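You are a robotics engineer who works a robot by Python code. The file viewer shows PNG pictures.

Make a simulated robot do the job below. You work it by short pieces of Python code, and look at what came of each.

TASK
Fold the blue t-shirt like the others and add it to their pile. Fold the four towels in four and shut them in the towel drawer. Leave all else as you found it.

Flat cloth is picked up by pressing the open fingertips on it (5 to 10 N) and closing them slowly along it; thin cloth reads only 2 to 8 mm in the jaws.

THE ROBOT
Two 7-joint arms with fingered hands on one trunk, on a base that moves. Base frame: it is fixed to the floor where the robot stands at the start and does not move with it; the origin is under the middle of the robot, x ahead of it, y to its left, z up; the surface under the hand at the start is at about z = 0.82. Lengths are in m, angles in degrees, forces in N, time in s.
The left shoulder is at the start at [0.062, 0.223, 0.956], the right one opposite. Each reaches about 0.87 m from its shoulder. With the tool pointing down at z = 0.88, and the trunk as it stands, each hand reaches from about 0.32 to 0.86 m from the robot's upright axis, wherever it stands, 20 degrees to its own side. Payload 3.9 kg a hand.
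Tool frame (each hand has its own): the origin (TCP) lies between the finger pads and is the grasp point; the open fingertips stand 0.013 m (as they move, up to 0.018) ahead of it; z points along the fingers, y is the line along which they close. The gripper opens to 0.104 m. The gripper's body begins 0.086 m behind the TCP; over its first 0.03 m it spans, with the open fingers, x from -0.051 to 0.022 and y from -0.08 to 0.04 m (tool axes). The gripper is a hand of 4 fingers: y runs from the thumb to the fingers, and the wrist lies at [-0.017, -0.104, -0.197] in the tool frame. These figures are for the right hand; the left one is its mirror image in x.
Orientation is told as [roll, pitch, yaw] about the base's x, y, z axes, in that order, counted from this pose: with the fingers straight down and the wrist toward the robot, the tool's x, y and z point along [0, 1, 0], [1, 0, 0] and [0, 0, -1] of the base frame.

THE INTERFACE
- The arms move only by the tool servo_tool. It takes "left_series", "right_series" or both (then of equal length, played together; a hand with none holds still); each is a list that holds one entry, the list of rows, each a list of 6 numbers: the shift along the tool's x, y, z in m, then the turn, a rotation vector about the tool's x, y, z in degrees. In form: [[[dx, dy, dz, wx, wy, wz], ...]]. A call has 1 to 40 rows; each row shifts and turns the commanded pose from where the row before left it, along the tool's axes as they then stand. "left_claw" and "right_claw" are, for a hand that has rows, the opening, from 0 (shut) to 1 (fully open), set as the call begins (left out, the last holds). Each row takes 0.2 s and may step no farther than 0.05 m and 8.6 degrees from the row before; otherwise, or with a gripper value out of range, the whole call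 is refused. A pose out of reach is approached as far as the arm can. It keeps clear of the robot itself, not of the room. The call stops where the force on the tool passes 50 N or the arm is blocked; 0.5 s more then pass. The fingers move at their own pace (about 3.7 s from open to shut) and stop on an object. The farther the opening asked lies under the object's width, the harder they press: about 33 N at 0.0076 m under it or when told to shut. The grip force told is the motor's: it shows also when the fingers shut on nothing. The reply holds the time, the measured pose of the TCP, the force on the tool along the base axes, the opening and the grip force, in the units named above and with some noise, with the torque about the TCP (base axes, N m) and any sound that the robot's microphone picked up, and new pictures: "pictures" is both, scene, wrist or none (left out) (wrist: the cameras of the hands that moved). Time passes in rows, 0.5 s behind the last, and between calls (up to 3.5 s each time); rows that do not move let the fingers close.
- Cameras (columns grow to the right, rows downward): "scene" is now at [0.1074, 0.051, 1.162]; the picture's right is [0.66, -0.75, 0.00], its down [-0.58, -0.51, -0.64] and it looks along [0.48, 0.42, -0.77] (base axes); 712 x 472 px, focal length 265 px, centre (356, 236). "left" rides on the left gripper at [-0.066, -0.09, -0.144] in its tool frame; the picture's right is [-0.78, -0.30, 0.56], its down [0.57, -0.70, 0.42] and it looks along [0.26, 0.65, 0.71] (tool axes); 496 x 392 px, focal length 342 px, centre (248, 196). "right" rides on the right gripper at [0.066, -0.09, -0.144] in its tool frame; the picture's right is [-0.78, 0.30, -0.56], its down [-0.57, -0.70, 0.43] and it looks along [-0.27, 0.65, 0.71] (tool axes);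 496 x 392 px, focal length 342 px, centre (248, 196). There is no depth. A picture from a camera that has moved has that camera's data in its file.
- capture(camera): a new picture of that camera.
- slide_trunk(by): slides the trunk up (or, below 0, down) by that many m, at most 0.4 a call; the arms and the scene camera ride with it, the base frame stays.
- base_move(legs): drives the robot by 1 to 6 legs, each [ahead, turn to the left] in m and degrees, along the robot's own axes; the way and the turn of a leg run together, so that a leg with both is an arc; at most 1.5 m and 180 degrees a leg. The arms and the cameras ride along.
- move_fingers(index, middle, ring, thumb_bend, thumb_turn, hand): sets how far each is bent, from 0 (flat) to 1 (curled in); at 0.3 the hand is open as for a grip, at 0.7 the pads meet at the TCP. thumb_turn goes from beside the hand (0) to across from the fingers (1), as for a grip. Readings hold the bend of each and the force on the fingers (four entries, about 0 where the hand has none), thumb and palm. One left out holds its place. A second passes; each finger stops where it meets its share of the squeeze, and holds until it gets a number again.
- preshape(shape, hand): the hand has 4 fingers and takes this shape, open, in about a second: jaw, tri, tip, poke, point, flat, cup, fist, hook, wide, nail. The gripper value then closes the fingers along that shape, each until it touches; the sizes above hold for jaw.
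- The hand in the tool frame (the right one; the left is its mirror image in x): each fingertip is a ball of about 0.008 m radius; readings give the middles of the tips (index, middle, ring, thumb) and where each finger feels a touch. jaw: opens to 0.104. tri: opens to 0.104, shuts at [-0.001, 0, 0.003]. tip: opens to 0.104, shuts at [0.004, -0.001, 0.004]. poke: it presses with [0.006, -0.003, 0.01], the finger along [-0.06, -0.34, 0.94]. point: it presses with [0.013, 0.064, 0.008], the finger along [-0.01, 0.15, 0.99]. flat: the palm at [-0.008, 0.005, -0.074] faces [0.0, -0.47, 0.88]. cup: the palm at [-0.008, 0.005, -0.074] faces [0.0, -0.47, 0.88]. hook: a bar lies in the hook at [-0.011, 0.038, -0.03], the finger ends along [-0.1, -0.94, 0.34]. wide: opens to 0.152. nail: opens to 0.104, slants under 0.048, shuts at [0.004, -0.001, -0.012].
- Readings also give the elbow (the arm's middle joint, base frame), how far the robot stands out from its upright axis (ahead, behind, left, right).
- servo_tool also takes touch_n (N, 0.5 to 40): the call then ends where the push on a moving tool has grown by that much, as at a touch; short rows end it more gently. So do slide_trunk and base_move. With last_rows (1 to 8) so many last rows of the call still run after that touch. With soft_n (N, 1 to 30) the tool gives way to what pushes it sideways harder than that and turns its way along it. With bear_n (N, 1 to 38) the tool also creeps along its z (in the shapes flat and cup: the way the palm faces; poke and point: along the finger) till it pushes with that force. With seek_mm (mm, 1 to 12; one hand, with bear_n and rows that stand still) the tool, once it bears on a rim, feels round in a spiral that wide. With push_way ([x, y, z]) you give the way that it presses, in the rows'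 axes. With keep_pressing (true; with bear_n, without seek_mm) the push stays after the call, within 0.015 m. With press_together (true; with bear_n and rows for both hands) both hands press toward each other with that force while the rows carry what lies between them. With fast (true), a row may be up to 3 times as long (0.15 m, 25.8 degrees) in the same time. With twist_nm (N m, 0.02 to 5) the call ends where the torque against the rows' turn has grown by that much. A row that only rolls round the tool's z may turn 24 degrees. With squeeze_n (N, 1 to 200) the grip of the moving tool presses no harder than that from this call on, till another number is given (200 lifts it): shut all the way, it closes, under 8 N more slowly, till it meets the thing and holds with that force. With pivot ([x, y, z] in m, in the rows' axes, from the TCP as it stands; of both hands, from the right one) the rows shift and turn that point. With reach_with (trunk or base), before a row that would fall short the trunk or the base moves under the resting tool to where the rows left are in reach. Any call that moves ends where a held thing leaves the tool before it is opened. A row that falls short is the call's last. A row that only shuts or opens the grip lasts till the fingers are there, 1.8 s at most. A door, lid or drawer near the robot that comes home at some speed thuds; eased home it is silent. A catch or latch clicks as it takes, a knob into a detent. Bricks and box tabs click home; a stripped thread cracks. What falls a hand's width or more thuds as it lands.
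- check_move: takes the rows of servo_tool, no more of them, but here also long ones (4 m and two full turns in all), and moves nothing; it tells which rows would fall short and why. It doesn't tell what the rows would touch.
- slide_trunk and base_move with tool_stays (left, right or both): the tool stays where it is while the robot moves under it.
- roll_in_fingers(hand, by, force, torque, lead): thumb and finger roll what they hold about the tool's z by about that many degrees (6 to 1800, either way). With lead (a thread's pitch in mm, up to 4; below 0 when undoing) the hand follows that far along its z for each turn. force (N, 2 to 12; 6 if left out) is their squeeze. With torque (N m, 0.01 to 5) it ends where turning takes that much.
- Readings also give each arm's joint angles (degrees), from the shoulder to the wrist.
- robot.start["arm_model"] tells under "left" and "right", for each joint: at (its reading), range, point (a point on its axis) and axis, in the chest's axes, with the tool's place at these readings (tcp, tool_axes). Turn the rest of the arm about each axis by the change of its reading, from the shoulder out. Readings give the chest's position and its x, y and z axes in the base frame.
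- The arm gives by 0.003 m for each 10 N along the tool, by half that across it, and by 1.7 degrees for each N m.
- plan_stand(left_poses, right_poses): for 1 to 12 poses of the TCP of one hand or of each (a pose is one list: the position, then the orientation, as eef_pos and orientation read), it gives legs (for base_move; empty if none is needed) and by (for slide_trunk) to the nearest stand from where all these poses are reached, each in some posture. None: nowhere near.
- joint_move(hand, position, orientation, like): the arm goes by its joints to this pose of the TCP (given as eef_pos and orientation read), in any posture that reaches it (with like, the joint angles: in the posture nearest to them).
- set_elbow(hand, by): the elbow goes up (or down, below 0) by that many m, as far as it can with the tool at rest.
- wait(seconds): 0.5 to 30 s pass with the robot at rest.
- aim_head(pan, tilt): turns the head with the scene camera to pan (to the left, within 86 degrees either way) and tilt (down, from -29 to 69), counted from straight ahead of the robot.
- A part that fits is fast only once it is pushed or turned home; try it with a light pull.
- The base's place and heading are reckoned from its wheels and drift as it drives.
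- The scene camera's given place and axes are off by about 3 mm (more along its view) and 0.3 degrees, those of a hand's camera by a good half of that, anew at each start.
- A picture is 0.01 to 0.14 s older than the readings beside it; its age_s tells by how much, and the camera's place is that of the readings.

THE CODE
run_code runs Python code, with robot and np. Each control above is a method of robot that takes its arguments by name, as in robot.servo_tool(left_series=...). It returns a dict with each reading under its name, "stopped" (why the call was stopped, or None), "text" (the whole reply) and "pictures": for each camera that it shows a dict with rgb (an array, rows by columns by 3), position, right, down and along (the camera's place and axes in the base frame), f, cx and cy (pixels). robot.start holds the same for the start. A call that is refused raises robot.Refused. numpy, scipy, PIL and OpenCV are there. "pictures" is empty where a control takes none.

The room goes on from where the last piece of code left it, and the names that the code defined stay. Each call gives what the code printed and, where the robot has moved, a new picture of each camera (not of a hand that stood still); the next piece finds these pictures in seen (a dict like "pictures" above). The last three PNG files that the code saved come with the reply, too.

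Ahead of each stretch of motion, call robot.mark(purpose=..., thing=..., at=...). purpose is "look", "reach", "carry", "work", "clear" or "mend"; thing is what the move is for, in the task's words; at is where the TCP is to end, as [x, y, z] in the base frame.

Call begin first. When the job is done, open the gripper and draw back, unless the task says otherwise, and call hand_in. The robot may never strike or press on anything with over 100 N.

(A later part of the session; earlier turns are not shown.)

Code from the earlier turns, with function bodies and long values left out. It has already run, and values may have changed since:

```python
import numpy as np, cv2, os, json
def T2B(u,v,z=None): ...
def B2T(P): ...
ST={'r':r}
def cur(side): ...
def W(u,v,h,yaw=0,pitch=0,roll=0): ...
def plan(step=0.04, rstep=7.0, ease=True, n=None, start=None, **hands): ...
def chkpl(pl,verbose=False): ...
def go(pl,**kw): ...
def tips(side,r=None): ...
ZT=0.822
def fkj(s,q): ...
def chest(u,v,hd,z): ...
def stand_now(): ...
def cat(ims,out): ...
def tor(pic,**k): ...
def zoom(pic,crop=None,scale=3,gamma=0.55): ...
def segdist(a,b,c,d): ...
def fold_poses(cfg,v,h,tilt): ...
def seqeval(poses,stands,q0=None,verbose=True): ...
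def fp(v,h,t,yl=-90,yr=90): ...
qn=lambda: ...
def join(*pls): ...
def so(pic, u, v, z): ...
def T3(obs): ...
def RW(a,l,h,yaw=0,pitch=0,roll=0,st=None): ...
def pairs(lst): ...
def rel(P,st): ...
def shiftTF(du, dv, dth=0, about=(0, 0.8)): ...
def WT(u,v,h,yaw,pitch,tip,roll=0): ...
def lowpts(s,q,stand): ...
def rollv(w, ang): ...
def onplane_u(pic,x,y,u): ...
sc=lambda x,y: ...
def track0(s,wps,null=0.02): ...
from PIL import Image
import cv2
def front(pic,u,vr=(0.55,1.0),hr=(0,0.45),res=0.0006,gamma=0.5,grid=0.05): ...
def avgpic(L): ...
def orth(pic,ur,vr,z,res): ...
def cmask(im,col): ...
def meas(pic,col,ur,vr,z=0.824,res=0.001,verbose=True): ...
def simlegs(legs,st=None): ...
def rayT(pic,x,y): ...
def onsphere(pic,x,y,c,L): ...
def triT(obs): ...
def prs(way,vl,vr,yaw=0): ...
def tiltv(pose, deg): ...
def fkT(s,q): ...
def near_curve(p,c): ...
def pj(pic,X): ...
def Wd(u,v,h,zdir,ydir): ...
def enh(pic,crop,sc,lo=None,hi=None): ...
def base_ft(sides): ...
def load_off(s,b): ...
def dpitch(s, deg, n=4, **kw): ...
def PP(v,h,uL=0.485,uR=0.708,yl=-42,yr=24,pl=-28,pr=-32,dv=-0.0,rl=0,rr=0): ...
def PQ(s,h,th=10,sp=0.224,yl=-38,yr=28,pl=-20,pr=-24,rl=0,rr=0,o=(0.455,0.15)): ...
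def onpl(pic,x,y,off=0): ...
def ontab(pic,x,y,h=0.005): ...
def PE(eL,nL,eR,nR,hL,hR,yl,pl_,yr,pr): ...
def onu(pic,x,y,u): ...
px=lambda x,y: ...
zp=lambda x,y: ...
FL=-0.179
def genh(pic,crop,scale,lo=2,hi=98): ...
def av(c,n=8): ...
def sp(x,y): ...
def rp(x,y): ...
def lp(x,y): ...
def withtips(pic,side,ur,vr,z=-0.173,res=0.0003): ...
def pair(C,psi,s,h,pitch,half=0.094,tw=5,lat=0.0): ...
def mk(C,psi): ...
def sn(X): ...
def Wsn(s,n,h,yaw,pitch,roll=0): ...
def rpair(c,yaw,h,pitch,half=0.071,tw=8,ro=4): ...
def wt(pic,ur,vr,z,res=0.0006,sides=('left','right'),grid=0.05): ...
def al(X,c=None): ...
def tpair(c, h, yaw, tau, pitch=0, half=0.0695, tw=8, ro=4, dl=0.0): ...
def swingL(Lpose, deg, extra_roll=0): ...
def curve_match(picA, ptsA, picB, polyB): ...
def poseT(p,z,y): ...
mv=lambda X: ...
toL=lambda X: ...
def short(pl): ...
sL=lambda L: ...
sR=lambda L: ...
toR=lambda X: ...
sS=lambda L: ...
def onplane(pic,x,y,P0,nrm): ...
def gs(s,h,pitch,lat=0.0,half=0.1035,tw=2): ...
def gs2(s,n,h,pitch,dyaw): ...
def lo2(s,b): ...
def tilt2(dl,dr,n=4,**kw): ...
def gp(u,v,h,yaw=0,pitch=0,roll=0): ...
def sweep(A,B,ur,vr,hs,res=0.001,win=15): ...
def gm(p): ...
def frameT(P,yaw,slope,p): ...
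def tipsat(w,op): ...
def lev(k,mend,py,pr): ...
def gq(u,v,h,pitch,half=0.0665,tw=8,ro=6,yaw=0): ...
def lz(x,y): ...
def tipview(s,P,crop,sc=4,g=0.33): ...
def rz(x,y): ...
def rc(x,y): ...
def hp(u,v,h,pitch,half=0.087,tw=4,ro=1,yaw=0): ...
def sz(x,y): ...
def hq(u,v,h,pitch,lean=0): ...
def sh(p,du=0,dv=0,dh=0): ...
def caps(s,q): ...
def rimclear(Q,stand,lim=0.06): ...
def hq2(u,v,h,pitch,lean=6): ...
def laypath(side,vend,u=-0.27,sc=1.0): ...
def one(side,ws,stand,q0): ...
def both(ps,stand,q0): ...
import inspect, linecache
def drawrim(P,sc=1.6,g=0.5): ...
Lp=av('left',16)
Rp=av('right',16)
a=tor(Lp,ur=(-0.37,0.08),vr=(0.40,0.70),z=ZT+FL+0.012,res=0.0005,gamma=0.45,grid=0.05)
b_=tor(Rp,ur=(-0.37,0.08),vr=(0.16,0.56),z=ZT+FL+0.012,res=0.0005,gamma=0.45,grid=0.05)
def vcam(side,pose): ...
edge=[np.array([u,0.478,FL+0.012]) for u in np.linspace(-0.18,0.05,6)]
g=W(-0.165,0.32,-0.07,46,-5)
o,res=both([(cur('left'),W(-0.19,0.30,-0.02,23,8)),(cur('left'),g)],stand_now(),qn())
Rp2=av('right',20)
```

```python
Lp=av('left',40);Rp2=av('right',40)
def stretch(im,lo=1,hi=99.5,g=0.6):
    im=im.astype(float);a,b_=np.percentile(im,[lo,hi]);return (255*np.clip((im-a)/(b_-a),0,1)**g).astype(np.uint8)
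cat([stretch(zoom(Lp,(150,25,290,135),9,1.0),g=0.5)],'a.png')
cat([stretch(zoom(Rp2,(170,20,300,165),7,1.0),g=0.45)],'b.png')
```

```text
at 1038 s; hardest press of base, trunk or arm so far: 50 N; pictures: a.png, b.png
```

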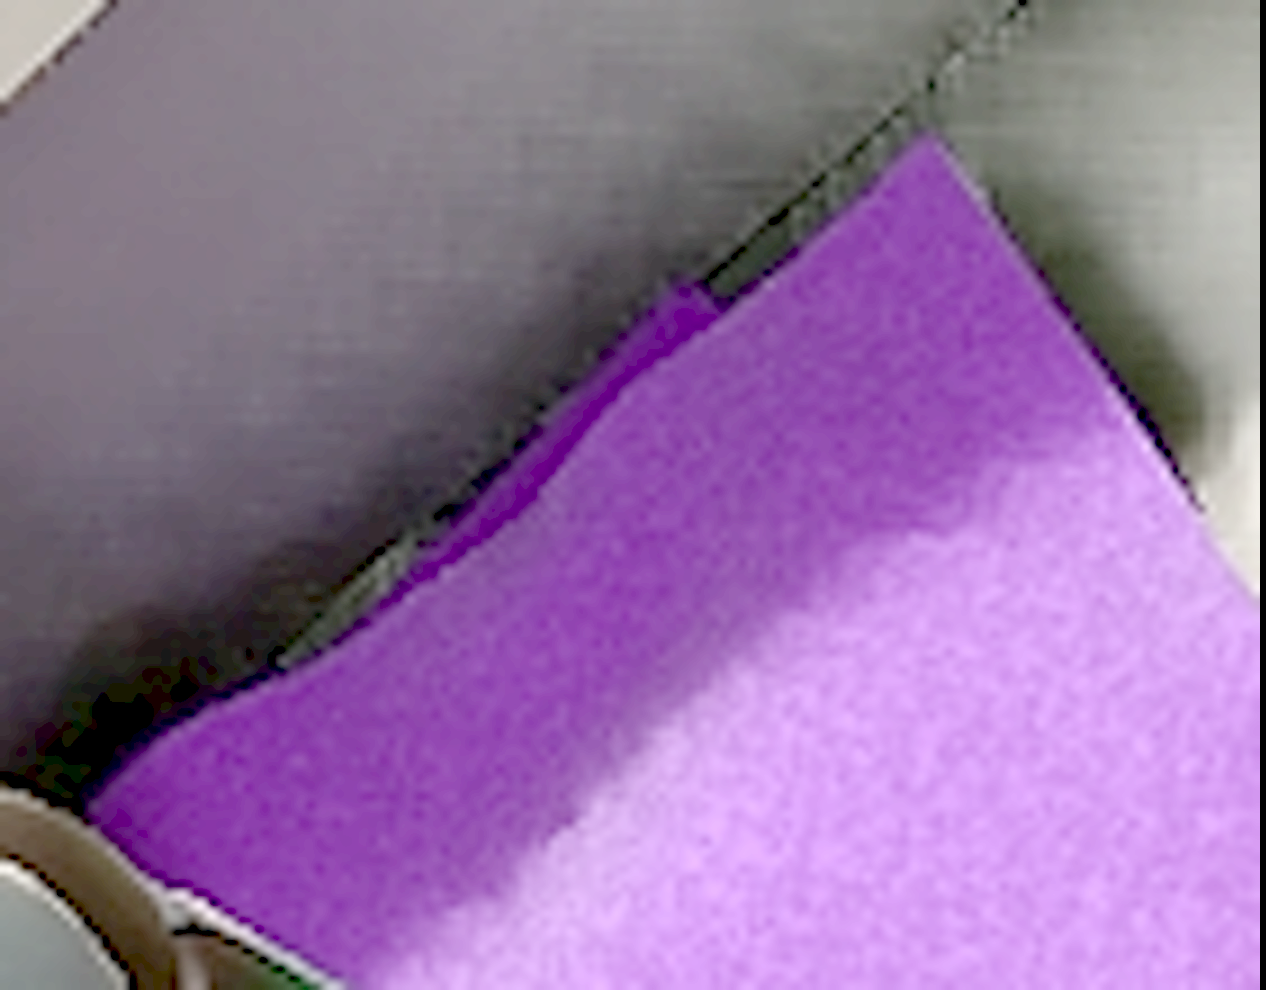

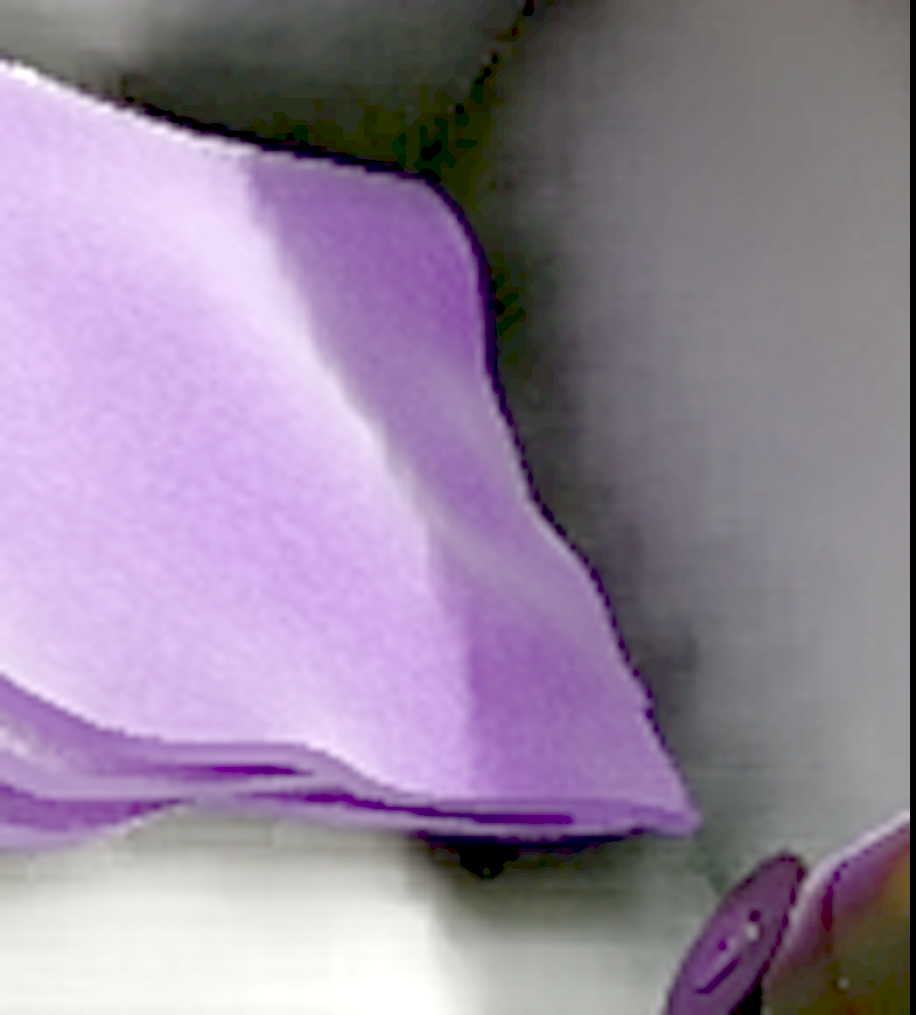

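```python
for n_,a,b_ in [('upper far R',(252.8,38.9),(269.1,137.8)),('upper near R',(358.9,184.8),(93.1,104.5)),('lower near R',(340.9,138.9),(151.5,143.5)),('far L',(159.5,114),(231,45.5)),('near L',(254,243),(76,16))]:
    X,e=triT([(Lp,*a),(Rp2,*b_)]);print(n_,X,round(X[2]-FL,3),e)
print('lower far R',ontab(Lp,226,56,FL+0.008))
import re
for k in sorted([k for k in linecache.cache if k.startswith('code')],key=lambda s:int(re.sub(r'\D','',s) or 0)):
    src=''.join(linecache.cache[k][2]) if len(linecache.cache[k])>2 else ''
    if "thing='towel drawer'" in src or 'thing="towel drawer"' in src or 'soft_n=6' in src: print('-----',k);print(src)
```

```text
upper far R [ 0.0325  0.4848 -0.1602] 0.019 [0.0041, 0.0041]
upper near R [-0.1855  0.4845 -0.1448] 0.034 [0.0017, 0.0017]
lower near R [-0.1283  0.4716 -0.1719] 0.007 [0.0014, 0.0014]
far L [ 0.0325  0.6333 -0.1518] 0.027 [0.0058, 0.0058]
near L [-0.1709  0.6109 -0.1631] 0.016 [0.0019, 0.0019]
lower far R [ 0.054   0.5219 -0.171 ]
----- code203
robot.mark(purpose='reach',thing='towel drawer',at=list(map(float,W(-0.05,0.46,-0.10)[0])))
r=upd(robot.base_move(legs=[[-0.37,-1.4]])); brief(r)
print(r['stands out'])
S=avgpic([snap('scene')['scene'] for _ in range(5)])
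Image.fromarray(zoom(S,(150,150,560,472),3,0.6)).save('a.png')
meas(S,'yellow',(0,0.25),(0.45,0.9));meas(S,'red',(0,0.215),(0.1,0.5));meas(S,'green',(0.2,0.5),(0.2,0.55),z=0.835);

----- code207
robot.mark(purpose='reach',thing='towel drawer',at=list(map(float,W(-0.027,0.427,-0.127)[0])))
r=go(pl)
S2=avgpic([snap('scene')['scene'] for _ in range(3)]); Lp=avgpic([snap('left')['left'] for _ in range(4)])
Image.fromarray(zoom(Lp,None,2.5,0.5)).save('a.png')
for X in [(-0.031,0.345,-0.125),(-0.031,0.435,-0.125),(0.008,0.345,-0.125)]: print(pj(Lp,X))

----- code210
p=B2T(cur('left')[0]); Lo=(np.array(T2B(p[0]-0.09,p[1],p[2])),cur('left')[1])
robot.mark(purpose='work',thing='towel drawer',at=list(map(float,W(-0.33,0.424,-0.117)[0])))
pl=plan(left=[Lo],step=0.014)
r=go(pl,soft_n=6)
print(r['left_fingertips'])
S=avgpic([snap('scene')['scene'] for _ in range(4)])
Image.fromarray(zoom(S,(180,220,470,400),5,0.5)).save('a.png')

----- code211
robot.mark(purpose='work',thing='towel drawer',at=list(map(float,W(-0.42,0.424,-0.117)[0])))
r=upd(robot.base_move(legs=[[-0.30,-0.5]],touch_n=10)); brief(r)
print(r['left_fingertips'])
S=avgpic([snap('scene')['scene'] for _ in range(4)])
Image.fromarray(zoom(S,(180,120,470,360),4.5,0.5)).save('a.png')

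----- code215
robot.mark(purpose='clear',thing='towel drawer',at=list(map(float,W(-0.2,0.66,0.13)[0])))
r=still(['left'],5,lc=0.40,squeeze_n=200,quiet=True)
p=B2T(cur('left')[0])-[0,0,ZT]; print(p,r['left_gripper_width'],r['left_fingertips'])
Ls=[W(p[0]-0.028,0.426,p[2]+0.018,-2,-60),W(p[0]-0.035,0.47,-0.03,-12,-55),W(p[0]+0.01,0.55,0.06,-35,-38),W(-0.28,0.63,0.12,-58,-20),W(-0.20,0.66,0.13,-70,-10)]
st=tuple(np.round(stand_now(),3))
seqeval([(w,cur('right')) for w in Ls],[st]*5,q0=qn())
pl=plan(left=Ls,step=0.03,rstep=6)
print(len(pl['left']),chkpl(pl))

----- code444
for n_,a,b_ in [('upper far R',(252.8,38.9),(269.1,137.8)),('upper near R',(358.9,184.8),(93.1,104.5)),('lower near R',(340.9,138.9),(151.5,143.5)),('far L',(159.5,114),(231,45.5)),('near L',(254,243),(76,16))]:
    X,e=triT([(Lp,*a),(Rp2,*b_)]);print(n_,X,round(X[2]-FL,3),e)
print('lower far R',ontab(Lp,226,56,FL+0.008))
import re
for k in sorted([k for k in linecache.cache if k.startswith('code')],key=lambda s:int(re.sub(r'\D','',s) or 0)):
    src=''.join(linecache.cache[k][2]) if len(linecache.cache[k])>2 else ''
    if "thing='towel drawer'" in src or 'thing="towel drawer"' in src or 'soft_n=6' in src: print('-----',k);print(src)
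at 1038 s; hardest press of base, trunk or arm so far: 50 N; pictures: none, as the robot has not moved
```

```python
st=stand_now();print(np.round(st,3),ST['r']['stands out'])
Rrest=W(-0.27,0.15,0.10,10,0)
for v,u0,ue in ((0.46,-0.425,-0.058),(0.58,-0.39,-0.022)):
  for p in (-30,-38,-46):
    for yaw in (0,-12):
      h=-0.128
      ws=[W(-0.30,0.56,0.05,yaw,5),W(u0-0.005,v+0.03,0.02,yaw,-12),W(u0-0.03,v,-0.06,yaw,p+8),W(u0-0.02,v,h,yaw,p),W(u0+0.1,v,h,yaw,p),W(u0+0.25,v,h,yaw,p),W(ue,v,h,yaw,p)]
      o=seqeval([(w,Rrest) for w in ws],[st]*len(ws),qn(),False)
      print(v,p,yaw,'err',[round(float(x['err']),3) for x in o],'mg',[round(x['mg']) for x in o],'dc',[round(float(x['dc']),3) for x in o])
```

```text
[-0.787  0.324 -1.853  1.163] [0.69, 0.24, 0.53, 0.4]
0.46 -30 0 err [0.0, 0.014, 0.0, 0.0, 0.0, 0.0, 0.0] mg [7, 0, 9, 9, 10, 10, 10] dc [0.109, -0.1, -0.037, 0.006, 0.065, 0.05, 0.038]
0.46 -30 -12 err [0.0, 0.031, 0.0, 0.0, 0.0, 0.0, 0.0] mg [8, 0, 9, 9, 10, 10, 10] dc [0.109, -0.1, -0.034, -0.044, 0.008, 0.023, 0.018]
0.46 -38 0 err [0.0, 0.014, 0.009, 0.0, 0.0, 0.003, 0.0] mg [7, 0, 0, 7, 3, 0, 1] dc [0.109, -0.1, -0.095, -0.095, -0.1, -0.1, -0.027]
0.46 -38 -12 err [0.0, 0.031, 0.0, 0.0, 0.0, 0.0, 0.0] mg [8, 0, 6, 9, 10, 10, 10] dc [0.109, -0.1, -0.05, -0.041, -0.03, -0.011, 0.003]
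0.46 -46 0 err [0.0, 0.014, 0.0, 0.0, 0.0, 0.0, 0.0] mg [7, 0, 4, 9, 10, 10, 10] dc [0.109, -0.1, -0.029, -0.021, 0.051, 0.044, 0.032]
0.46 -46 -12 err [0.0, 0.031, 0.0, 0.0, 0.0, 0.0, 0.0] mg [8, 0, 5, 9, 10, 10, 10] dc [0.109, -0.1, -0.054, -0.014, -0.009, 0.001, 0.011]
0.58 -30 0 err [0.0, 0.0, 0.0, 0.0, 0.0, 0.0, 0.0] mg [7, 2, 9, 9, 10, 10, 10] dc [0.109, 0.109, 0.095, 0.108, 0.092, 0.059, 0.022]
0.58 -30 -12 err [0.0, 0.0, 0.0, 0.0, 0.0, 0.0, 0.038] mg [8, 7, 9, 9, 10, 10, 0] dc [0.109, 0.109, 0.102, 0.109, 0.104, 0.09, 0.076]
0.58 -38 0 err [0.0, 0.0, 0.0, 0.0, 0.0, 0.0, 0.0] mg [7, 2, 9, 9, 10, 10, 2] dc [0.109, 0.109, 0.085, 0.106, 0.098, 0.076, 0.064]
0.58 -38 -12 err [0.0, 0.0, 0.0, 0.0, 0.0, 0.0, 0.046] mg [8, 7, 9, 9, 10, 3, 0] dc [0.109, 0.109, 0.096, 0.109, 0.106, 0.091, 0.075]
0.58 -46 0 err [0.0, 0.0, 0.0, 0.0, 0.0, 0.0, 0.009] mg [7, 2, 9, 9, 10, 10, 0] dc [0.109, 0.109, 0.082, 0.102, 0.096, 0.079, 0.061]
0.58 -46 -12 err [0.0, 0.0, 0.0, 0.0, 0.0, 0.005, 0.056] mg [8, 7, 9, 9, 10, 0, 0] dc [0.109, 0.109, 0.096, 0.109, 0.103, 0.089, 0.073]
at 1038 s; hardest press of base, trunk or arm so far: 50 N; pictures: none, as the robot has not moved
```

```python
def frontclear(q,side,stand,uf):
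    # clearance of arm capsules 0-4,6 to panel top (at uf) and table edge
    cp,cR=chest(*stand);C=[(cp+cR@a,cp+cR@b,r_) for a,b,r_ in caps(side,np.radians(q[side]))]
    out=[]
    for A,B in (([uf+0.01,0.165,-0.041],[uf+0.01,0.69,-0.041]),([-0.001,0,-0.014],[-0.001,1.7,-0.014])):
        A=np.array(T2B(A[0],A[1],ZT+A[2]));B=np.array(T2B(B[0],B[1],ZT+B[2]))
        d=[segdist(c[0],c[1],A,B)-c[2]-0.01 for c in C];i=int(np.argmin(d));out.append((round(float(d[i]),3),i))
    return out
for side,v,yaw0 in (('right',0.26,0),('right',0.22,0),('left',0.58,0),('left',0.62,0)):
  for p0,p1,h in ((-25,-40,-0.11),(-32,-40,-0.11),(-20,-45,-0.10)):
      ws=[W(-0.39,v,0.0,yaw0,-5),W(-0.42,v,-0.05,yaw0,p0+8),W(-0.41,v,h,yaw0,p0),W(-0.29,v,h,yaw0,p0),W(-0.15,v,h,yaw0,(p0+p1)/2),W(-0.025,v,h,yaw0,p1)]
      o=seqeval([((w,None) if side=='left' else (None,w)) for w in ws],[st]*len(ws),qn(),False)
      print(side,v,p0,p1,'err',round(max(float(x['err']) for x in o),3),'mg',[round(x['mg']) for x in o],'dc',[round(float(x['dc']),3) for x in o],frontclear(o[-1]['q'],side,st,-0.003))
```

```text
right 0.26 -25 -40 err 0.0 mg [9, 18, 34, 46, 43, 19] dc [0.054, -0.017, -0.001, 0.05, 0.035, 0.021] [(0.021, 5), (0.038, 5)]
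right 0.26 -32 -40 err 0.0 mg [9, 21, 38, 49, 43, 19] dc [0.054, -0.025, 0.012, 0.051, 0.036, 0.022] [(0.021, 5), (0.038, 5)]
right 0.26 -20 -45 err 0.0 mg [9, 16, 29, 42, 43, 19] dc [0.054, -0.009, -0.009, 0.05, 0.035, 0.021] [(0.021, 5), (0.04, 5)]
right 0.22 -25 -40 err 0.0 mg [5, 14, 31, 43, 49, 26] dc [0.056, -0.001, 0.019, 0.064, 0.047, 0.031] [(0.017, 5), (0.024, 5)]
right 0.22 -32 -40 err 0.0 mg [5, 18, 35, 46, 50, 26] dc [0.056, -0.008, 0.026, 0.064, 0.047, 0.032] [(0.023, 5), (0.031, 5)]
right 0.22 -20 -45 err 0.0 mg [5, 12, 26, 38, 50, 23] dc [0.056, 0.008, 0.01, 0.065, 0.047, 0.032] [(0.028, 5), (0.036, 5)]
left 0.58 -25 -40 err 0.0 mg [0, 11, 28, 39, 57, 9] dc [0.118, 0.103, 0.109, 0.1, 0.063, 0.067] [(0.024, 5), (0.04, 5)]
left 0.58 -32 -40 err 0.0 mg [0, 15, 32, 44, 54, 9] dc [0.118, 0.092, 0.105, 0.095, 0.065, 0.067] [(0.024, 5), (0.04, 5)]
left 0.58 -20 -45 err 0.0 mg [0, 9, 23, 34, 60, 5] dc [0.118, 0.112, 0.111, 0.106, 0.068, 0.067] [(0.015, 5), (0.041, 5)]
left 0.62 -25 -40 err 0.0 mg [4, 14, 30, 42, 53, 23] dc [0.114, 0.119, 0.115, 0.098, 0.058, 0.017] [(0.013, 5), (0.024, 5)]
left 0.62 -32 -40 err 0.004 mg [4, 17, 29, 44, 39, 0] dc [0.114, 0.114, 0.114, 0.098, 0.078, 0.073] [(0.019, 5), (0.031, 5)]
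left 0.62 -20 -45 err 0.0 mg [4, 12, 25, 37, 58, 21] dc [0.114, 0.119, 0.117, 0.107, 0.065, 0.015] [(0.015, 5), (0.029, 5)]
at 1038 s; hardest press of base, trunk or arm so far: 50 N; pictures: none, as the robot has not moved
```

```python
VP=0.59
Lw=[W(-0.31,0.575,0.022,0,14),W(-0.385,0.597,0.008,0,3),W(-0.422,0.60,-0.05,0,-15),W(-0.418,VP,-0.118,0,-28)]
Rw=[W(-0.17,0.30,-0.01,40,-3),W(-0.185,0.25,0.045,32,0),W(-0.20,0.19,0.07,22,0),W(-0.21,0.14,0.075,15,0)]
o,res=both(list(zip(Lw,Rw)),stand_now(),qn());print(res)
for x in o: print(rimclear(x['q'],stand_now()))
pl=plan(left=Lw,right=Rw,step=0.024,rstep=6)
print(len(pl['left']),chkpl(pl))
ps=[W(-0.29,VP,-0.118,0,-30),W(-0.15,VP,-0.115,0,-35),W(-0.02,VP-0.005,-0.11,0,-40)]
o2,res=both([(w,Rw[-1]) for w in ps],stand_now(),o[-1]['q']);print(res['err'],res['mg'],res['dc'])
```

```text
{'err': 0.0, 'mg': [12, 0, 12, 24], 'dc': 0.082, 'da': 0.2, 'lfront': (0.009, 5), 'lleft': (0.046, 5)}
{'lfront': (0.033, 5), 'lleft': (0.059, 5)}
{'lfront': (0.009, 5), 'lleft': (0.046, 5)}
{'lfront': (0.019, 5), 'lleft': (0.05, 5)}
{'lfront': (0.043, 5)}
16 True
0.0 [24, 24, 5] 0.062
at 1038 s; hardest press of base, trunk or arm so far: 50 N; pictures: scene
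```

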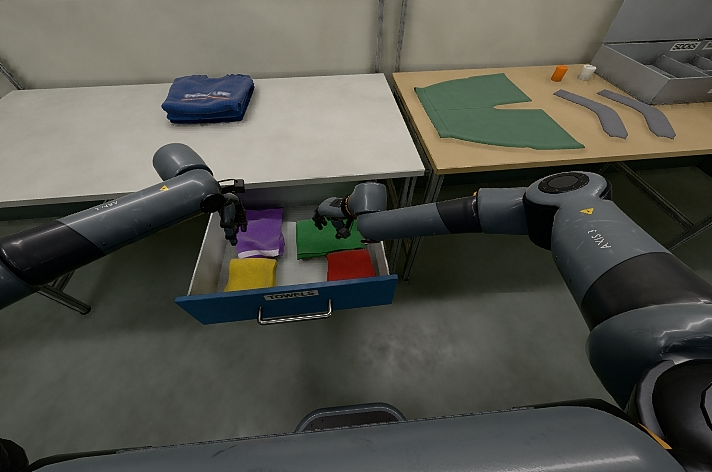

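```python
Lw=[W(-0.31,0.575,0.025,0,16),W(-0.39,0.60,0.012,0,6),W(-0.425,0.602,-0.05,0,-14),W(-0.418,VP,-0.118,0,-28)]
robot.mark(purpose='reach',thing='towel drawer',at=list(map(float,Lw[-1][0])))
pl=plan(left=Lw,right=Rw,step=0.024,rstep=6)
r=go(pl,lc=0.08,squeeze_n=200)
print(np.round(tips('left')-[0,0,ZT],3))
S=av('scene',10);Lp=av('left',6);Rp=av('right',6)
cat([zoom(S,(130,170,430,370),4,0.55)],'a.png')
cat([drawrim(Lp),zoom(Rp,None,1.6,0.45)],'b.png')
```

```text
t=1042.8 stopped=None
 L uvh=[-0.4181  0.5887 -0.1188] rpy=[  0.  -28.    0.2] F=[-0.2, -0.7, 0.5] w=0.0075 g=0.0 ff=[0.1, 0.0, 0.1, 0.0, 0.0, 0.0] q=[-50   4 -11 122   4  -9  -4] elb=[-0.92  0.54  0.95]
 R uvh=[-0.2103  0.1395  0.0751] rpy=[ 0.   0.3 15. ] F=[-1.2, -1.0, -0.4] w=0.0435 g=0.1 ff=[0.0, 0.1, 0.0, 0.1, 0.1, 0.0] q=[ 76  76 -93 120  48 -43  66] elb=[-0.54 -0.14  1.21]
 base uv=[-0.788  0.321] hd=-1.9 chest z=1.163
  | left joints allow a turn about the tool's z of: [320.0, 0.0]
  | right joints allow a turn about the tool's z of: [120.0, -30.0]
  | hardest press of base, trunk or arm so far: 50 N
  | stops so far: 1
[[-0.406  0.581 -0.117]
 [-0.406  0.6   -0.116]
 [-0.407  0.619 -0.114]
 [-0.428  0.588 -0.127]]
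at 1043 s; hardest press of base, trunk or arm so far: 50 N; pictures: scene, right, left, a.png, b.png
```

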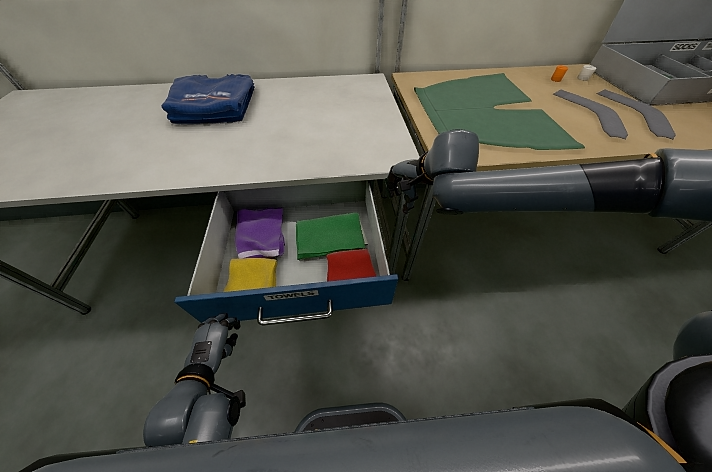

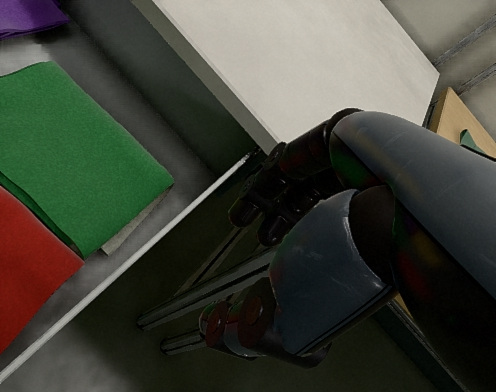

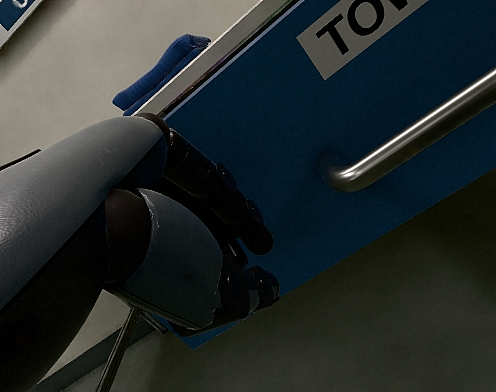

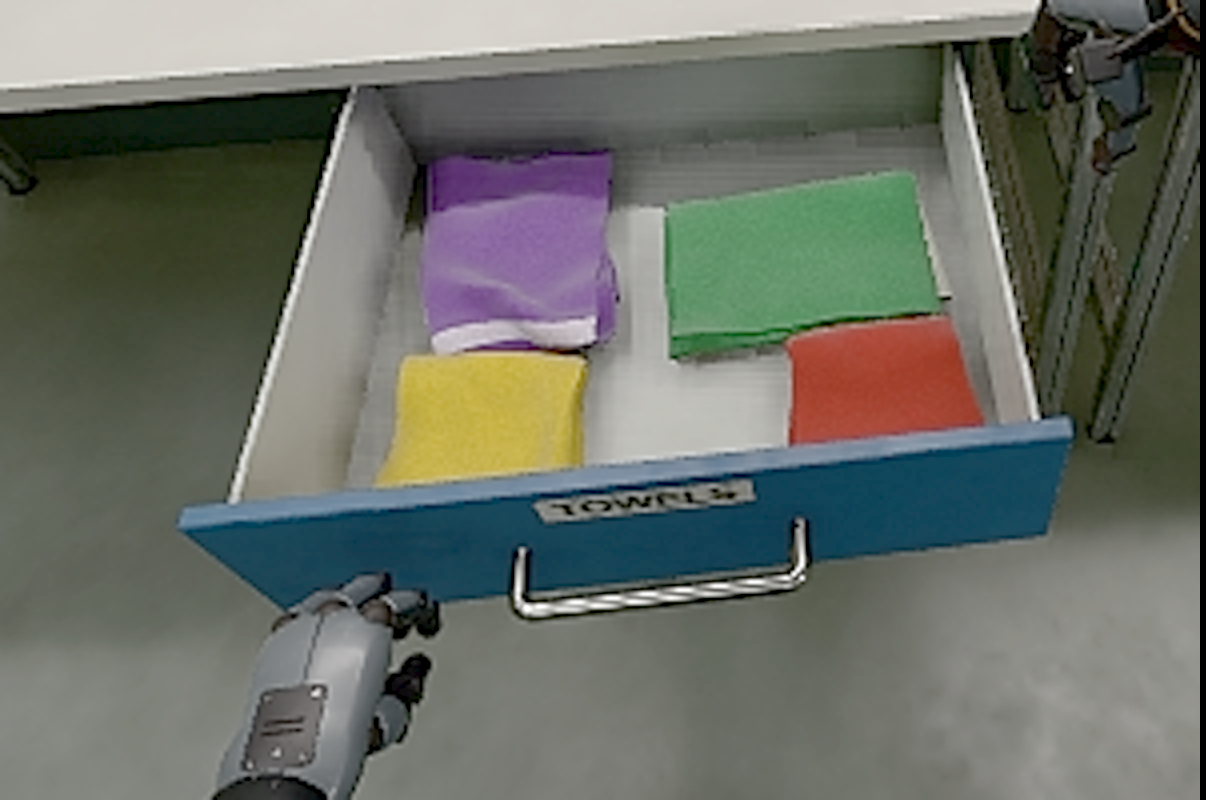

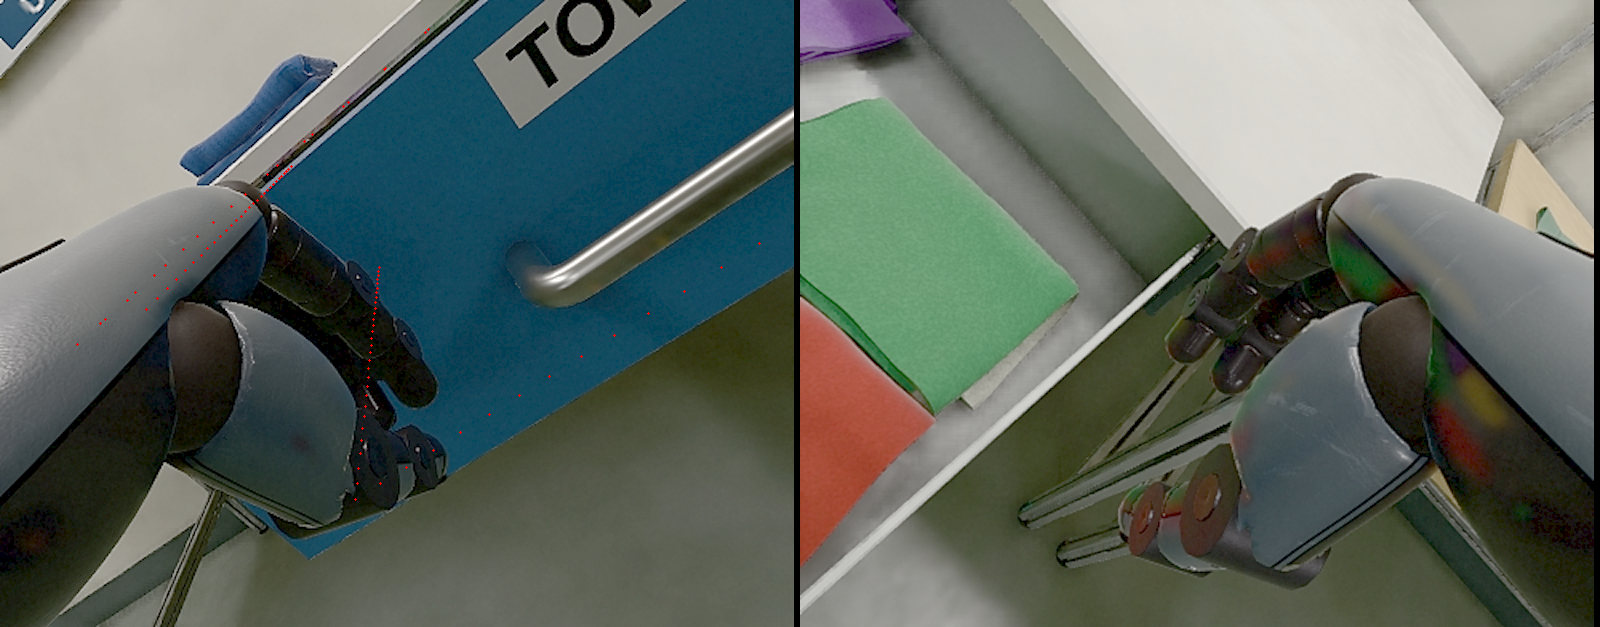

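```python
robot.mark(purpose='work',thing='towel drawer',at=list(map(float,W(-0.03,VP,-0.112)[0])))
b=base_ft(['left'])
p0=B2T(cur('left')[0])-[0,0,ZT]
steps=np.r_[0.005,0.007,0.007,0.007,0.008,0.010,0.013,0.016,[0.02]*11,0.017,0.014,0.011,0.008,0.006]
s_=np.cumsum(steps);s_=s_/s_[-1];ue=-0.065
poses=[W(p0[0]+(ue-p0[0])*t,VP,-0.118+0.005*t,0,-28-11*t) for t in s_]
r=go({'left':poses})
S=av('scene',10);Lp=av('left',6)
cat([zoom(S,(130,130,430,330),4,0.5)],'a.png')
```

```text
t=1048.1 stopped=None
 L uvh=[-0.0647  0.5893 -0.1117] rpy=[  0.1 -39.2  -0.2] F=[-2.3, -1.2, 0.1] w=0.0084 g=0.1 ff=[0.0, 1.8, 0.1, 0.0, 0.0, 0.0] q=[16  1  7 64  6 -3 -6] elb=[-0.6   0.54  0.89]
 R uvh=[-0.2102  0.1396  0.0751] rpy=[ 0.   0.2 15. ] F=[-0.9, -1.0, -0.3] w=0.0435 g=0.1 ff=[0.1, 0.0, 0.0, 0.0, 0.0, 0.0] q=[ 76  76 -93 120  48 -43  66] elb=[-0.54 -0.14  1.21]
 base uv=[-0.788  0.321] hd=-1.9 chest z=1.163
  | left joints allow a turn about the tool's z of: [150.0, -10.0]
  | hardest press of base, trunk or arm so far: 50 N
  | stops so far: 1
at 1048 s; hardest press of base, trunk or arm so far: 50 N; pictures: scene, left, a.png
```

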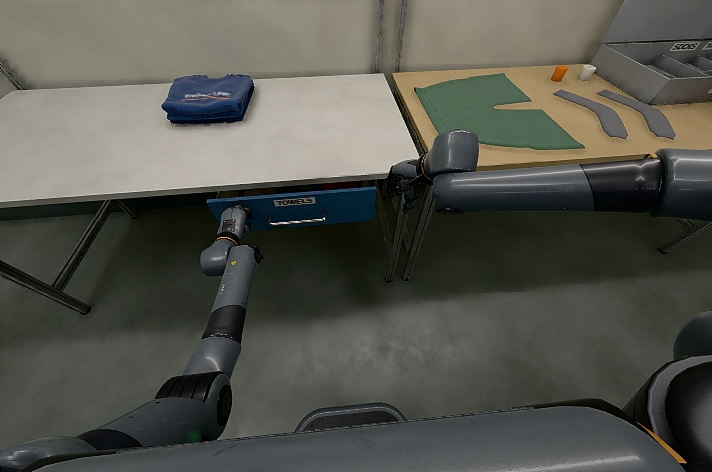

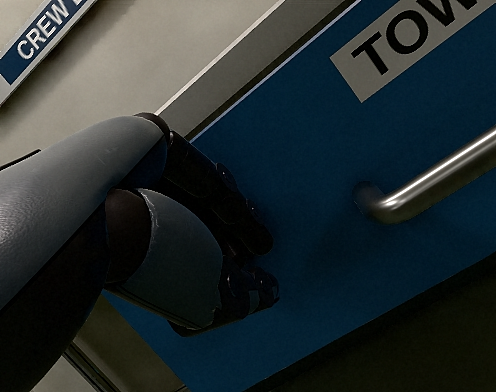

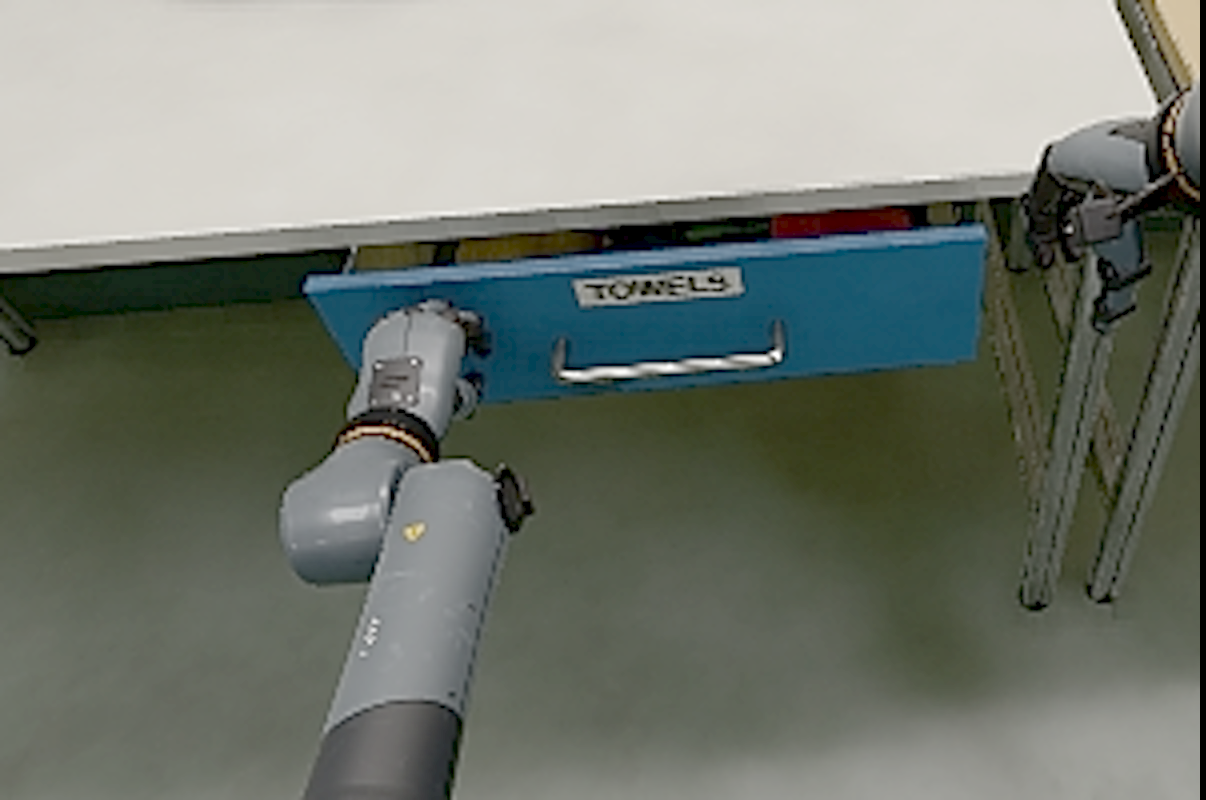

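```python
p0=B2T(cur('left')[0])-[0,0,ZT]
us=p0[0]+np.cumsum([0.004]*8+[0.0025]*10)
poses=[W(u,VP,-0.112,0,-39) for u in us]
r=go({'left':poses},touch_n=7)
print(np.round(tips('left')-[0,0,ZT],3))
S=av('scene',10);Lp=av('left',6)
cat([zoom(S,(130,130,430,330),4,0.5)],'a.png')
```

```text
t=1051.1 stopped=stopped in row 13 (left hand): the force on the tool changed by as much as was asked; the commanded pose now lies on the row's line, as far along as the tool got
 L uvh=[-0.0294  0.5896 -0.1132] rpy=[  0.  -39.2   0. ] F=[-6.6, -1.0, -0.5] w=0.0078 g=0.1 ff=[0.0, 6.3, 0.0, 0.1, 0.0, 0.0] q=[25  3  8 52  8  0 -7] elb=[-0.56  0.54  0.91]
 R uvh=[-0.2108  0.1398  0.0756] rpy=[ 0.   0.2 15. ] F=[-0.8, -0.6, -0.4] w=0.0435 g=0.1 ff=[0.1, 0.0, 0.0, 0.0, 0.1, 0.0] q=[ 76  76 -93 120  48 -43  66] elb=[-0.54 -0.14  1.21]
 base uv=[-0.788  0.321] hd=-1.9 chest z=1.163
  | left joints allow a turn about the tool's z of: [70.0, -20.0]
  | hardest press of base, trunk or arm so far: 50 N
  | stops so far: 1
  | stopped in row 13 (left hand): the force on the tool changed by as much as was asked; the commanded pose now lies on the row's line, as far along as the tool got
[[-0.018  0.582 -0.109]
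 [-0.02   0.601 -0.109]
 [-0.02   0.62  -0.106]
 [-0.038  0.59  -0.124]]
at 1051 s; hardest press of base, trunk or arm so far: 50 N; pictures: scene, left, a.png
```

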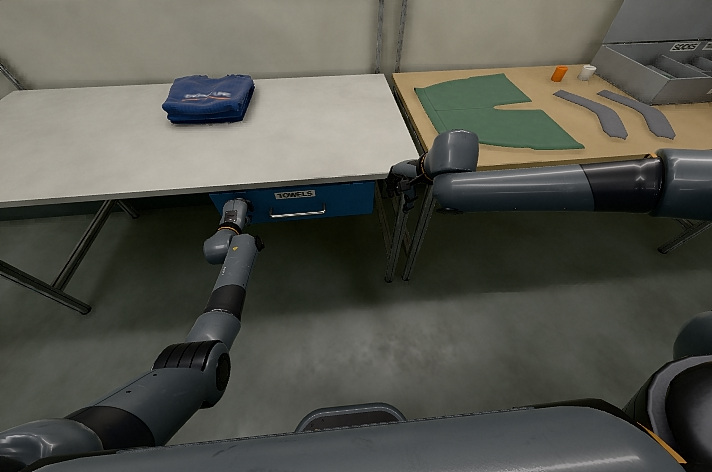

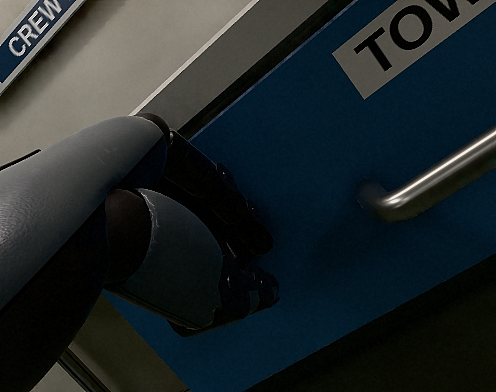

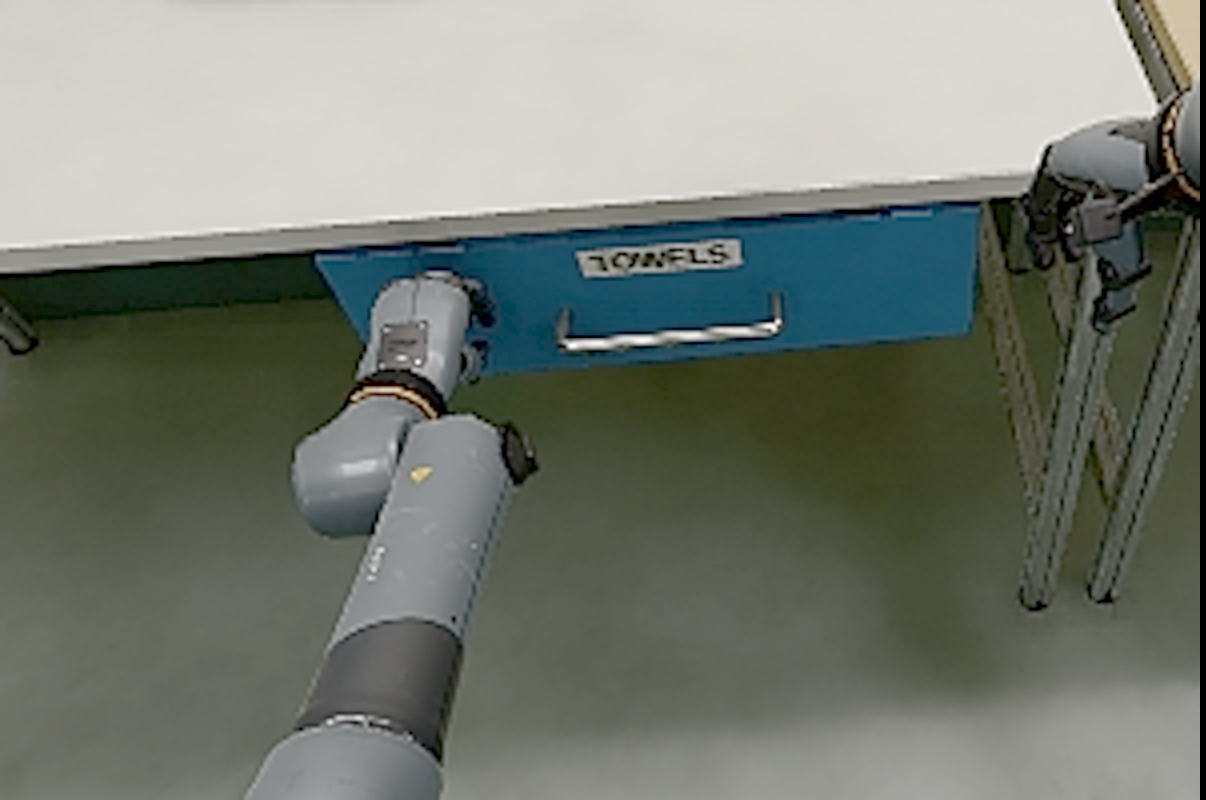

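```python
Sc=dict(S);Sc['cx']=S['cx']-4.5;Sc['cy']=S['cy']-2.5
op=[(130+660/4-0.5,170+597/4-0.5)];sh_=[(130+675/4-0.5,130+337/4-0.5)]
for hh in (-0.112,-0.12):
    a=ontab(Sc,*op[0],hh);c=ontab(Sc,*sh_[0],hh);print(a,c,c-a)
# label corners in the left camera, open and shut
Po=vcam('left',W(-0.4181,0.5887,-0.1188,0.2,-28));Pn=vcam('left',cur('left'))
for uo in (-0.368,):
  for un in (-0.012,-0.008,-0.003,0.002):
    print(un,[ (onu(Pn,*n_,un)-onu(Po,*o_,uo))[1:].round(4).tolist() for o_,n_ in (((296,37),(332,53)),((325,80),(364,98)))])
print([l for l in r['text'].split('\n') if 'left' in l and ('touch' in l or 'finger' in l)])
cat([zoom(Lp,None,2.4,0.4)],'a.png')
```

```text
[-0.4067  0.4279 -0.112 ] [-0.0485  0.4208 -0.112 ] [ 0.3582 -0.0071  0.    ]
[-0.4035  0.4293 -0.12  ] [-0.041   0.4221 -0.12  ] [ 0.3625 -0.0072  0.    ]
-0.012 [[-0.0066, -0.0048], [-0.0069, -0.0038]]
-0.008 [[-0.0071, -0.0047], [-0.0075, -0.0043]]
-0.003 [[-0.0079, -0.0046], [-0.0082, -0.0049]]
0.002 [[-0.0086, -0.0044], [-0.009, -0.0055]]
['left_finger forces: [0.0, 6.3, 0.0, 0.1, 0.0, 0.0]', 'left_fingertips: [[-0.0076, 0.0118, 0.0042], [0.0109, 0.0101, 0.0031], [0.0303, 0.0121, 0.0009], [0.0001, -0.0137, 0.0032]]', 'left_touch: [-, [0.0111, 0.0322, 0.0004], -, -]']
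at 1051 s; hardest press of base, trunk or arm so far: 50 N; pictures: a.png
```

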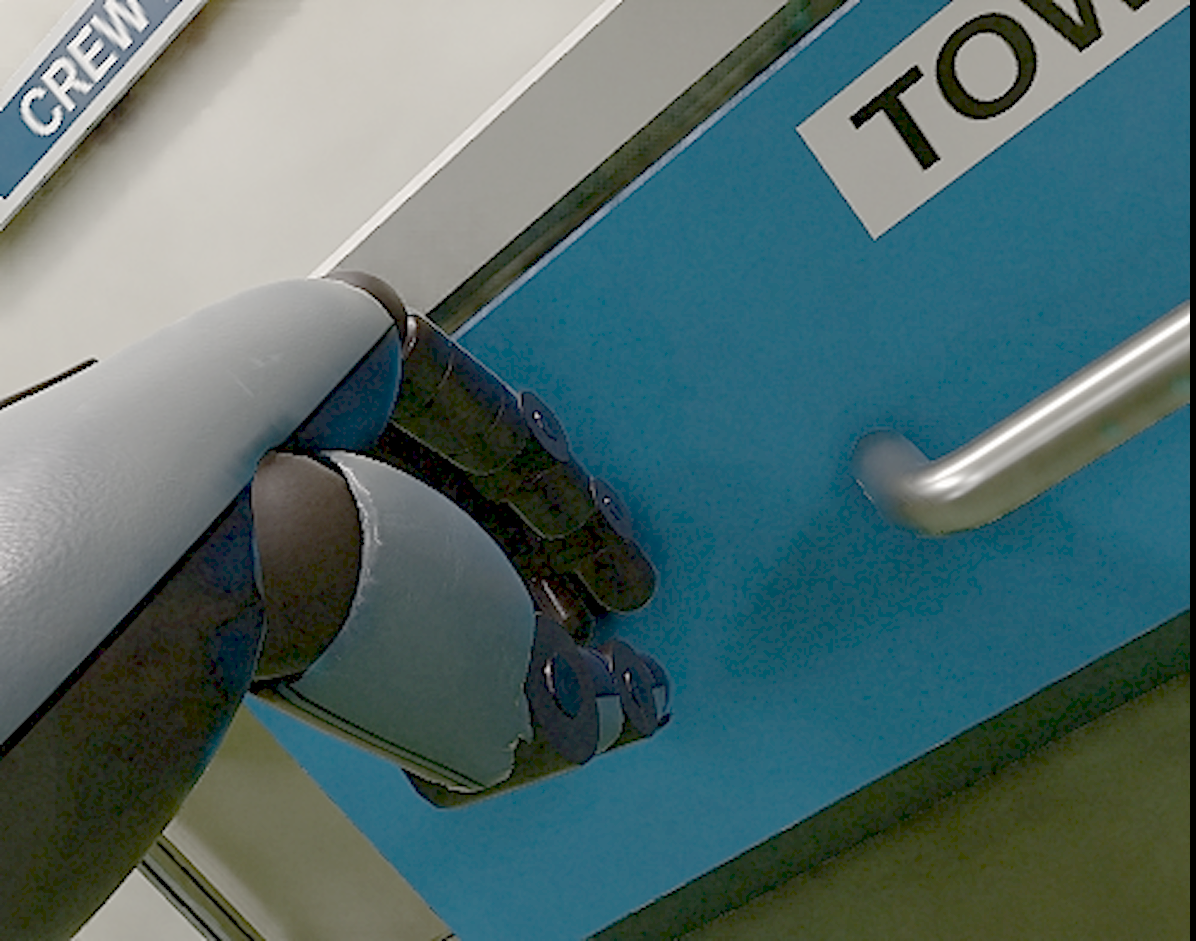

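```python
c_=[]
for k,v in list(globals().items()):
    if isinstance(v,dict) and 'rgb' in v and 'position' in v:
        c_.append((k,v))
    elif isinstance(v,dict):
        for k2,v2 in v.items():
            if isinstance(v2,dict) and 'rgb' in v2 and 'position' in v2: c_.append((k+'.'+str(k2),v2))
c_+= [('start.'+k,v) for k,v in robot.start['pictures'].items()]
th=[]
for k,v in c_:
    im=cv2.resize(np.asarray(v['rgb']).astype(np.uint8),(180,130));im=(255*(im/255.)**0.6).astype(np.uint8).copy()
    cv2.putText(im,k,(2,12),cv2.FONT_HERSHEY_SIMPLEX,0.45,(255,0,0),1);th.append(im)
print(len(th))
while len(th)%9: th.append(np.zeros_like(th[0]))
rows=[np.hstack(th[i:i+9]) for i in range(0,len(th),9)]
Image.fromarray(np.vstack(rows[:9])).save('a.png')
if len(rows)>9: Image.fromarray(np.vstack(rows[9:18])).save('b.png')
```

```text
326
at 1051 s; hardest press of base, trunk or arm so far: 50 N; pictures: a.png, b.png
```

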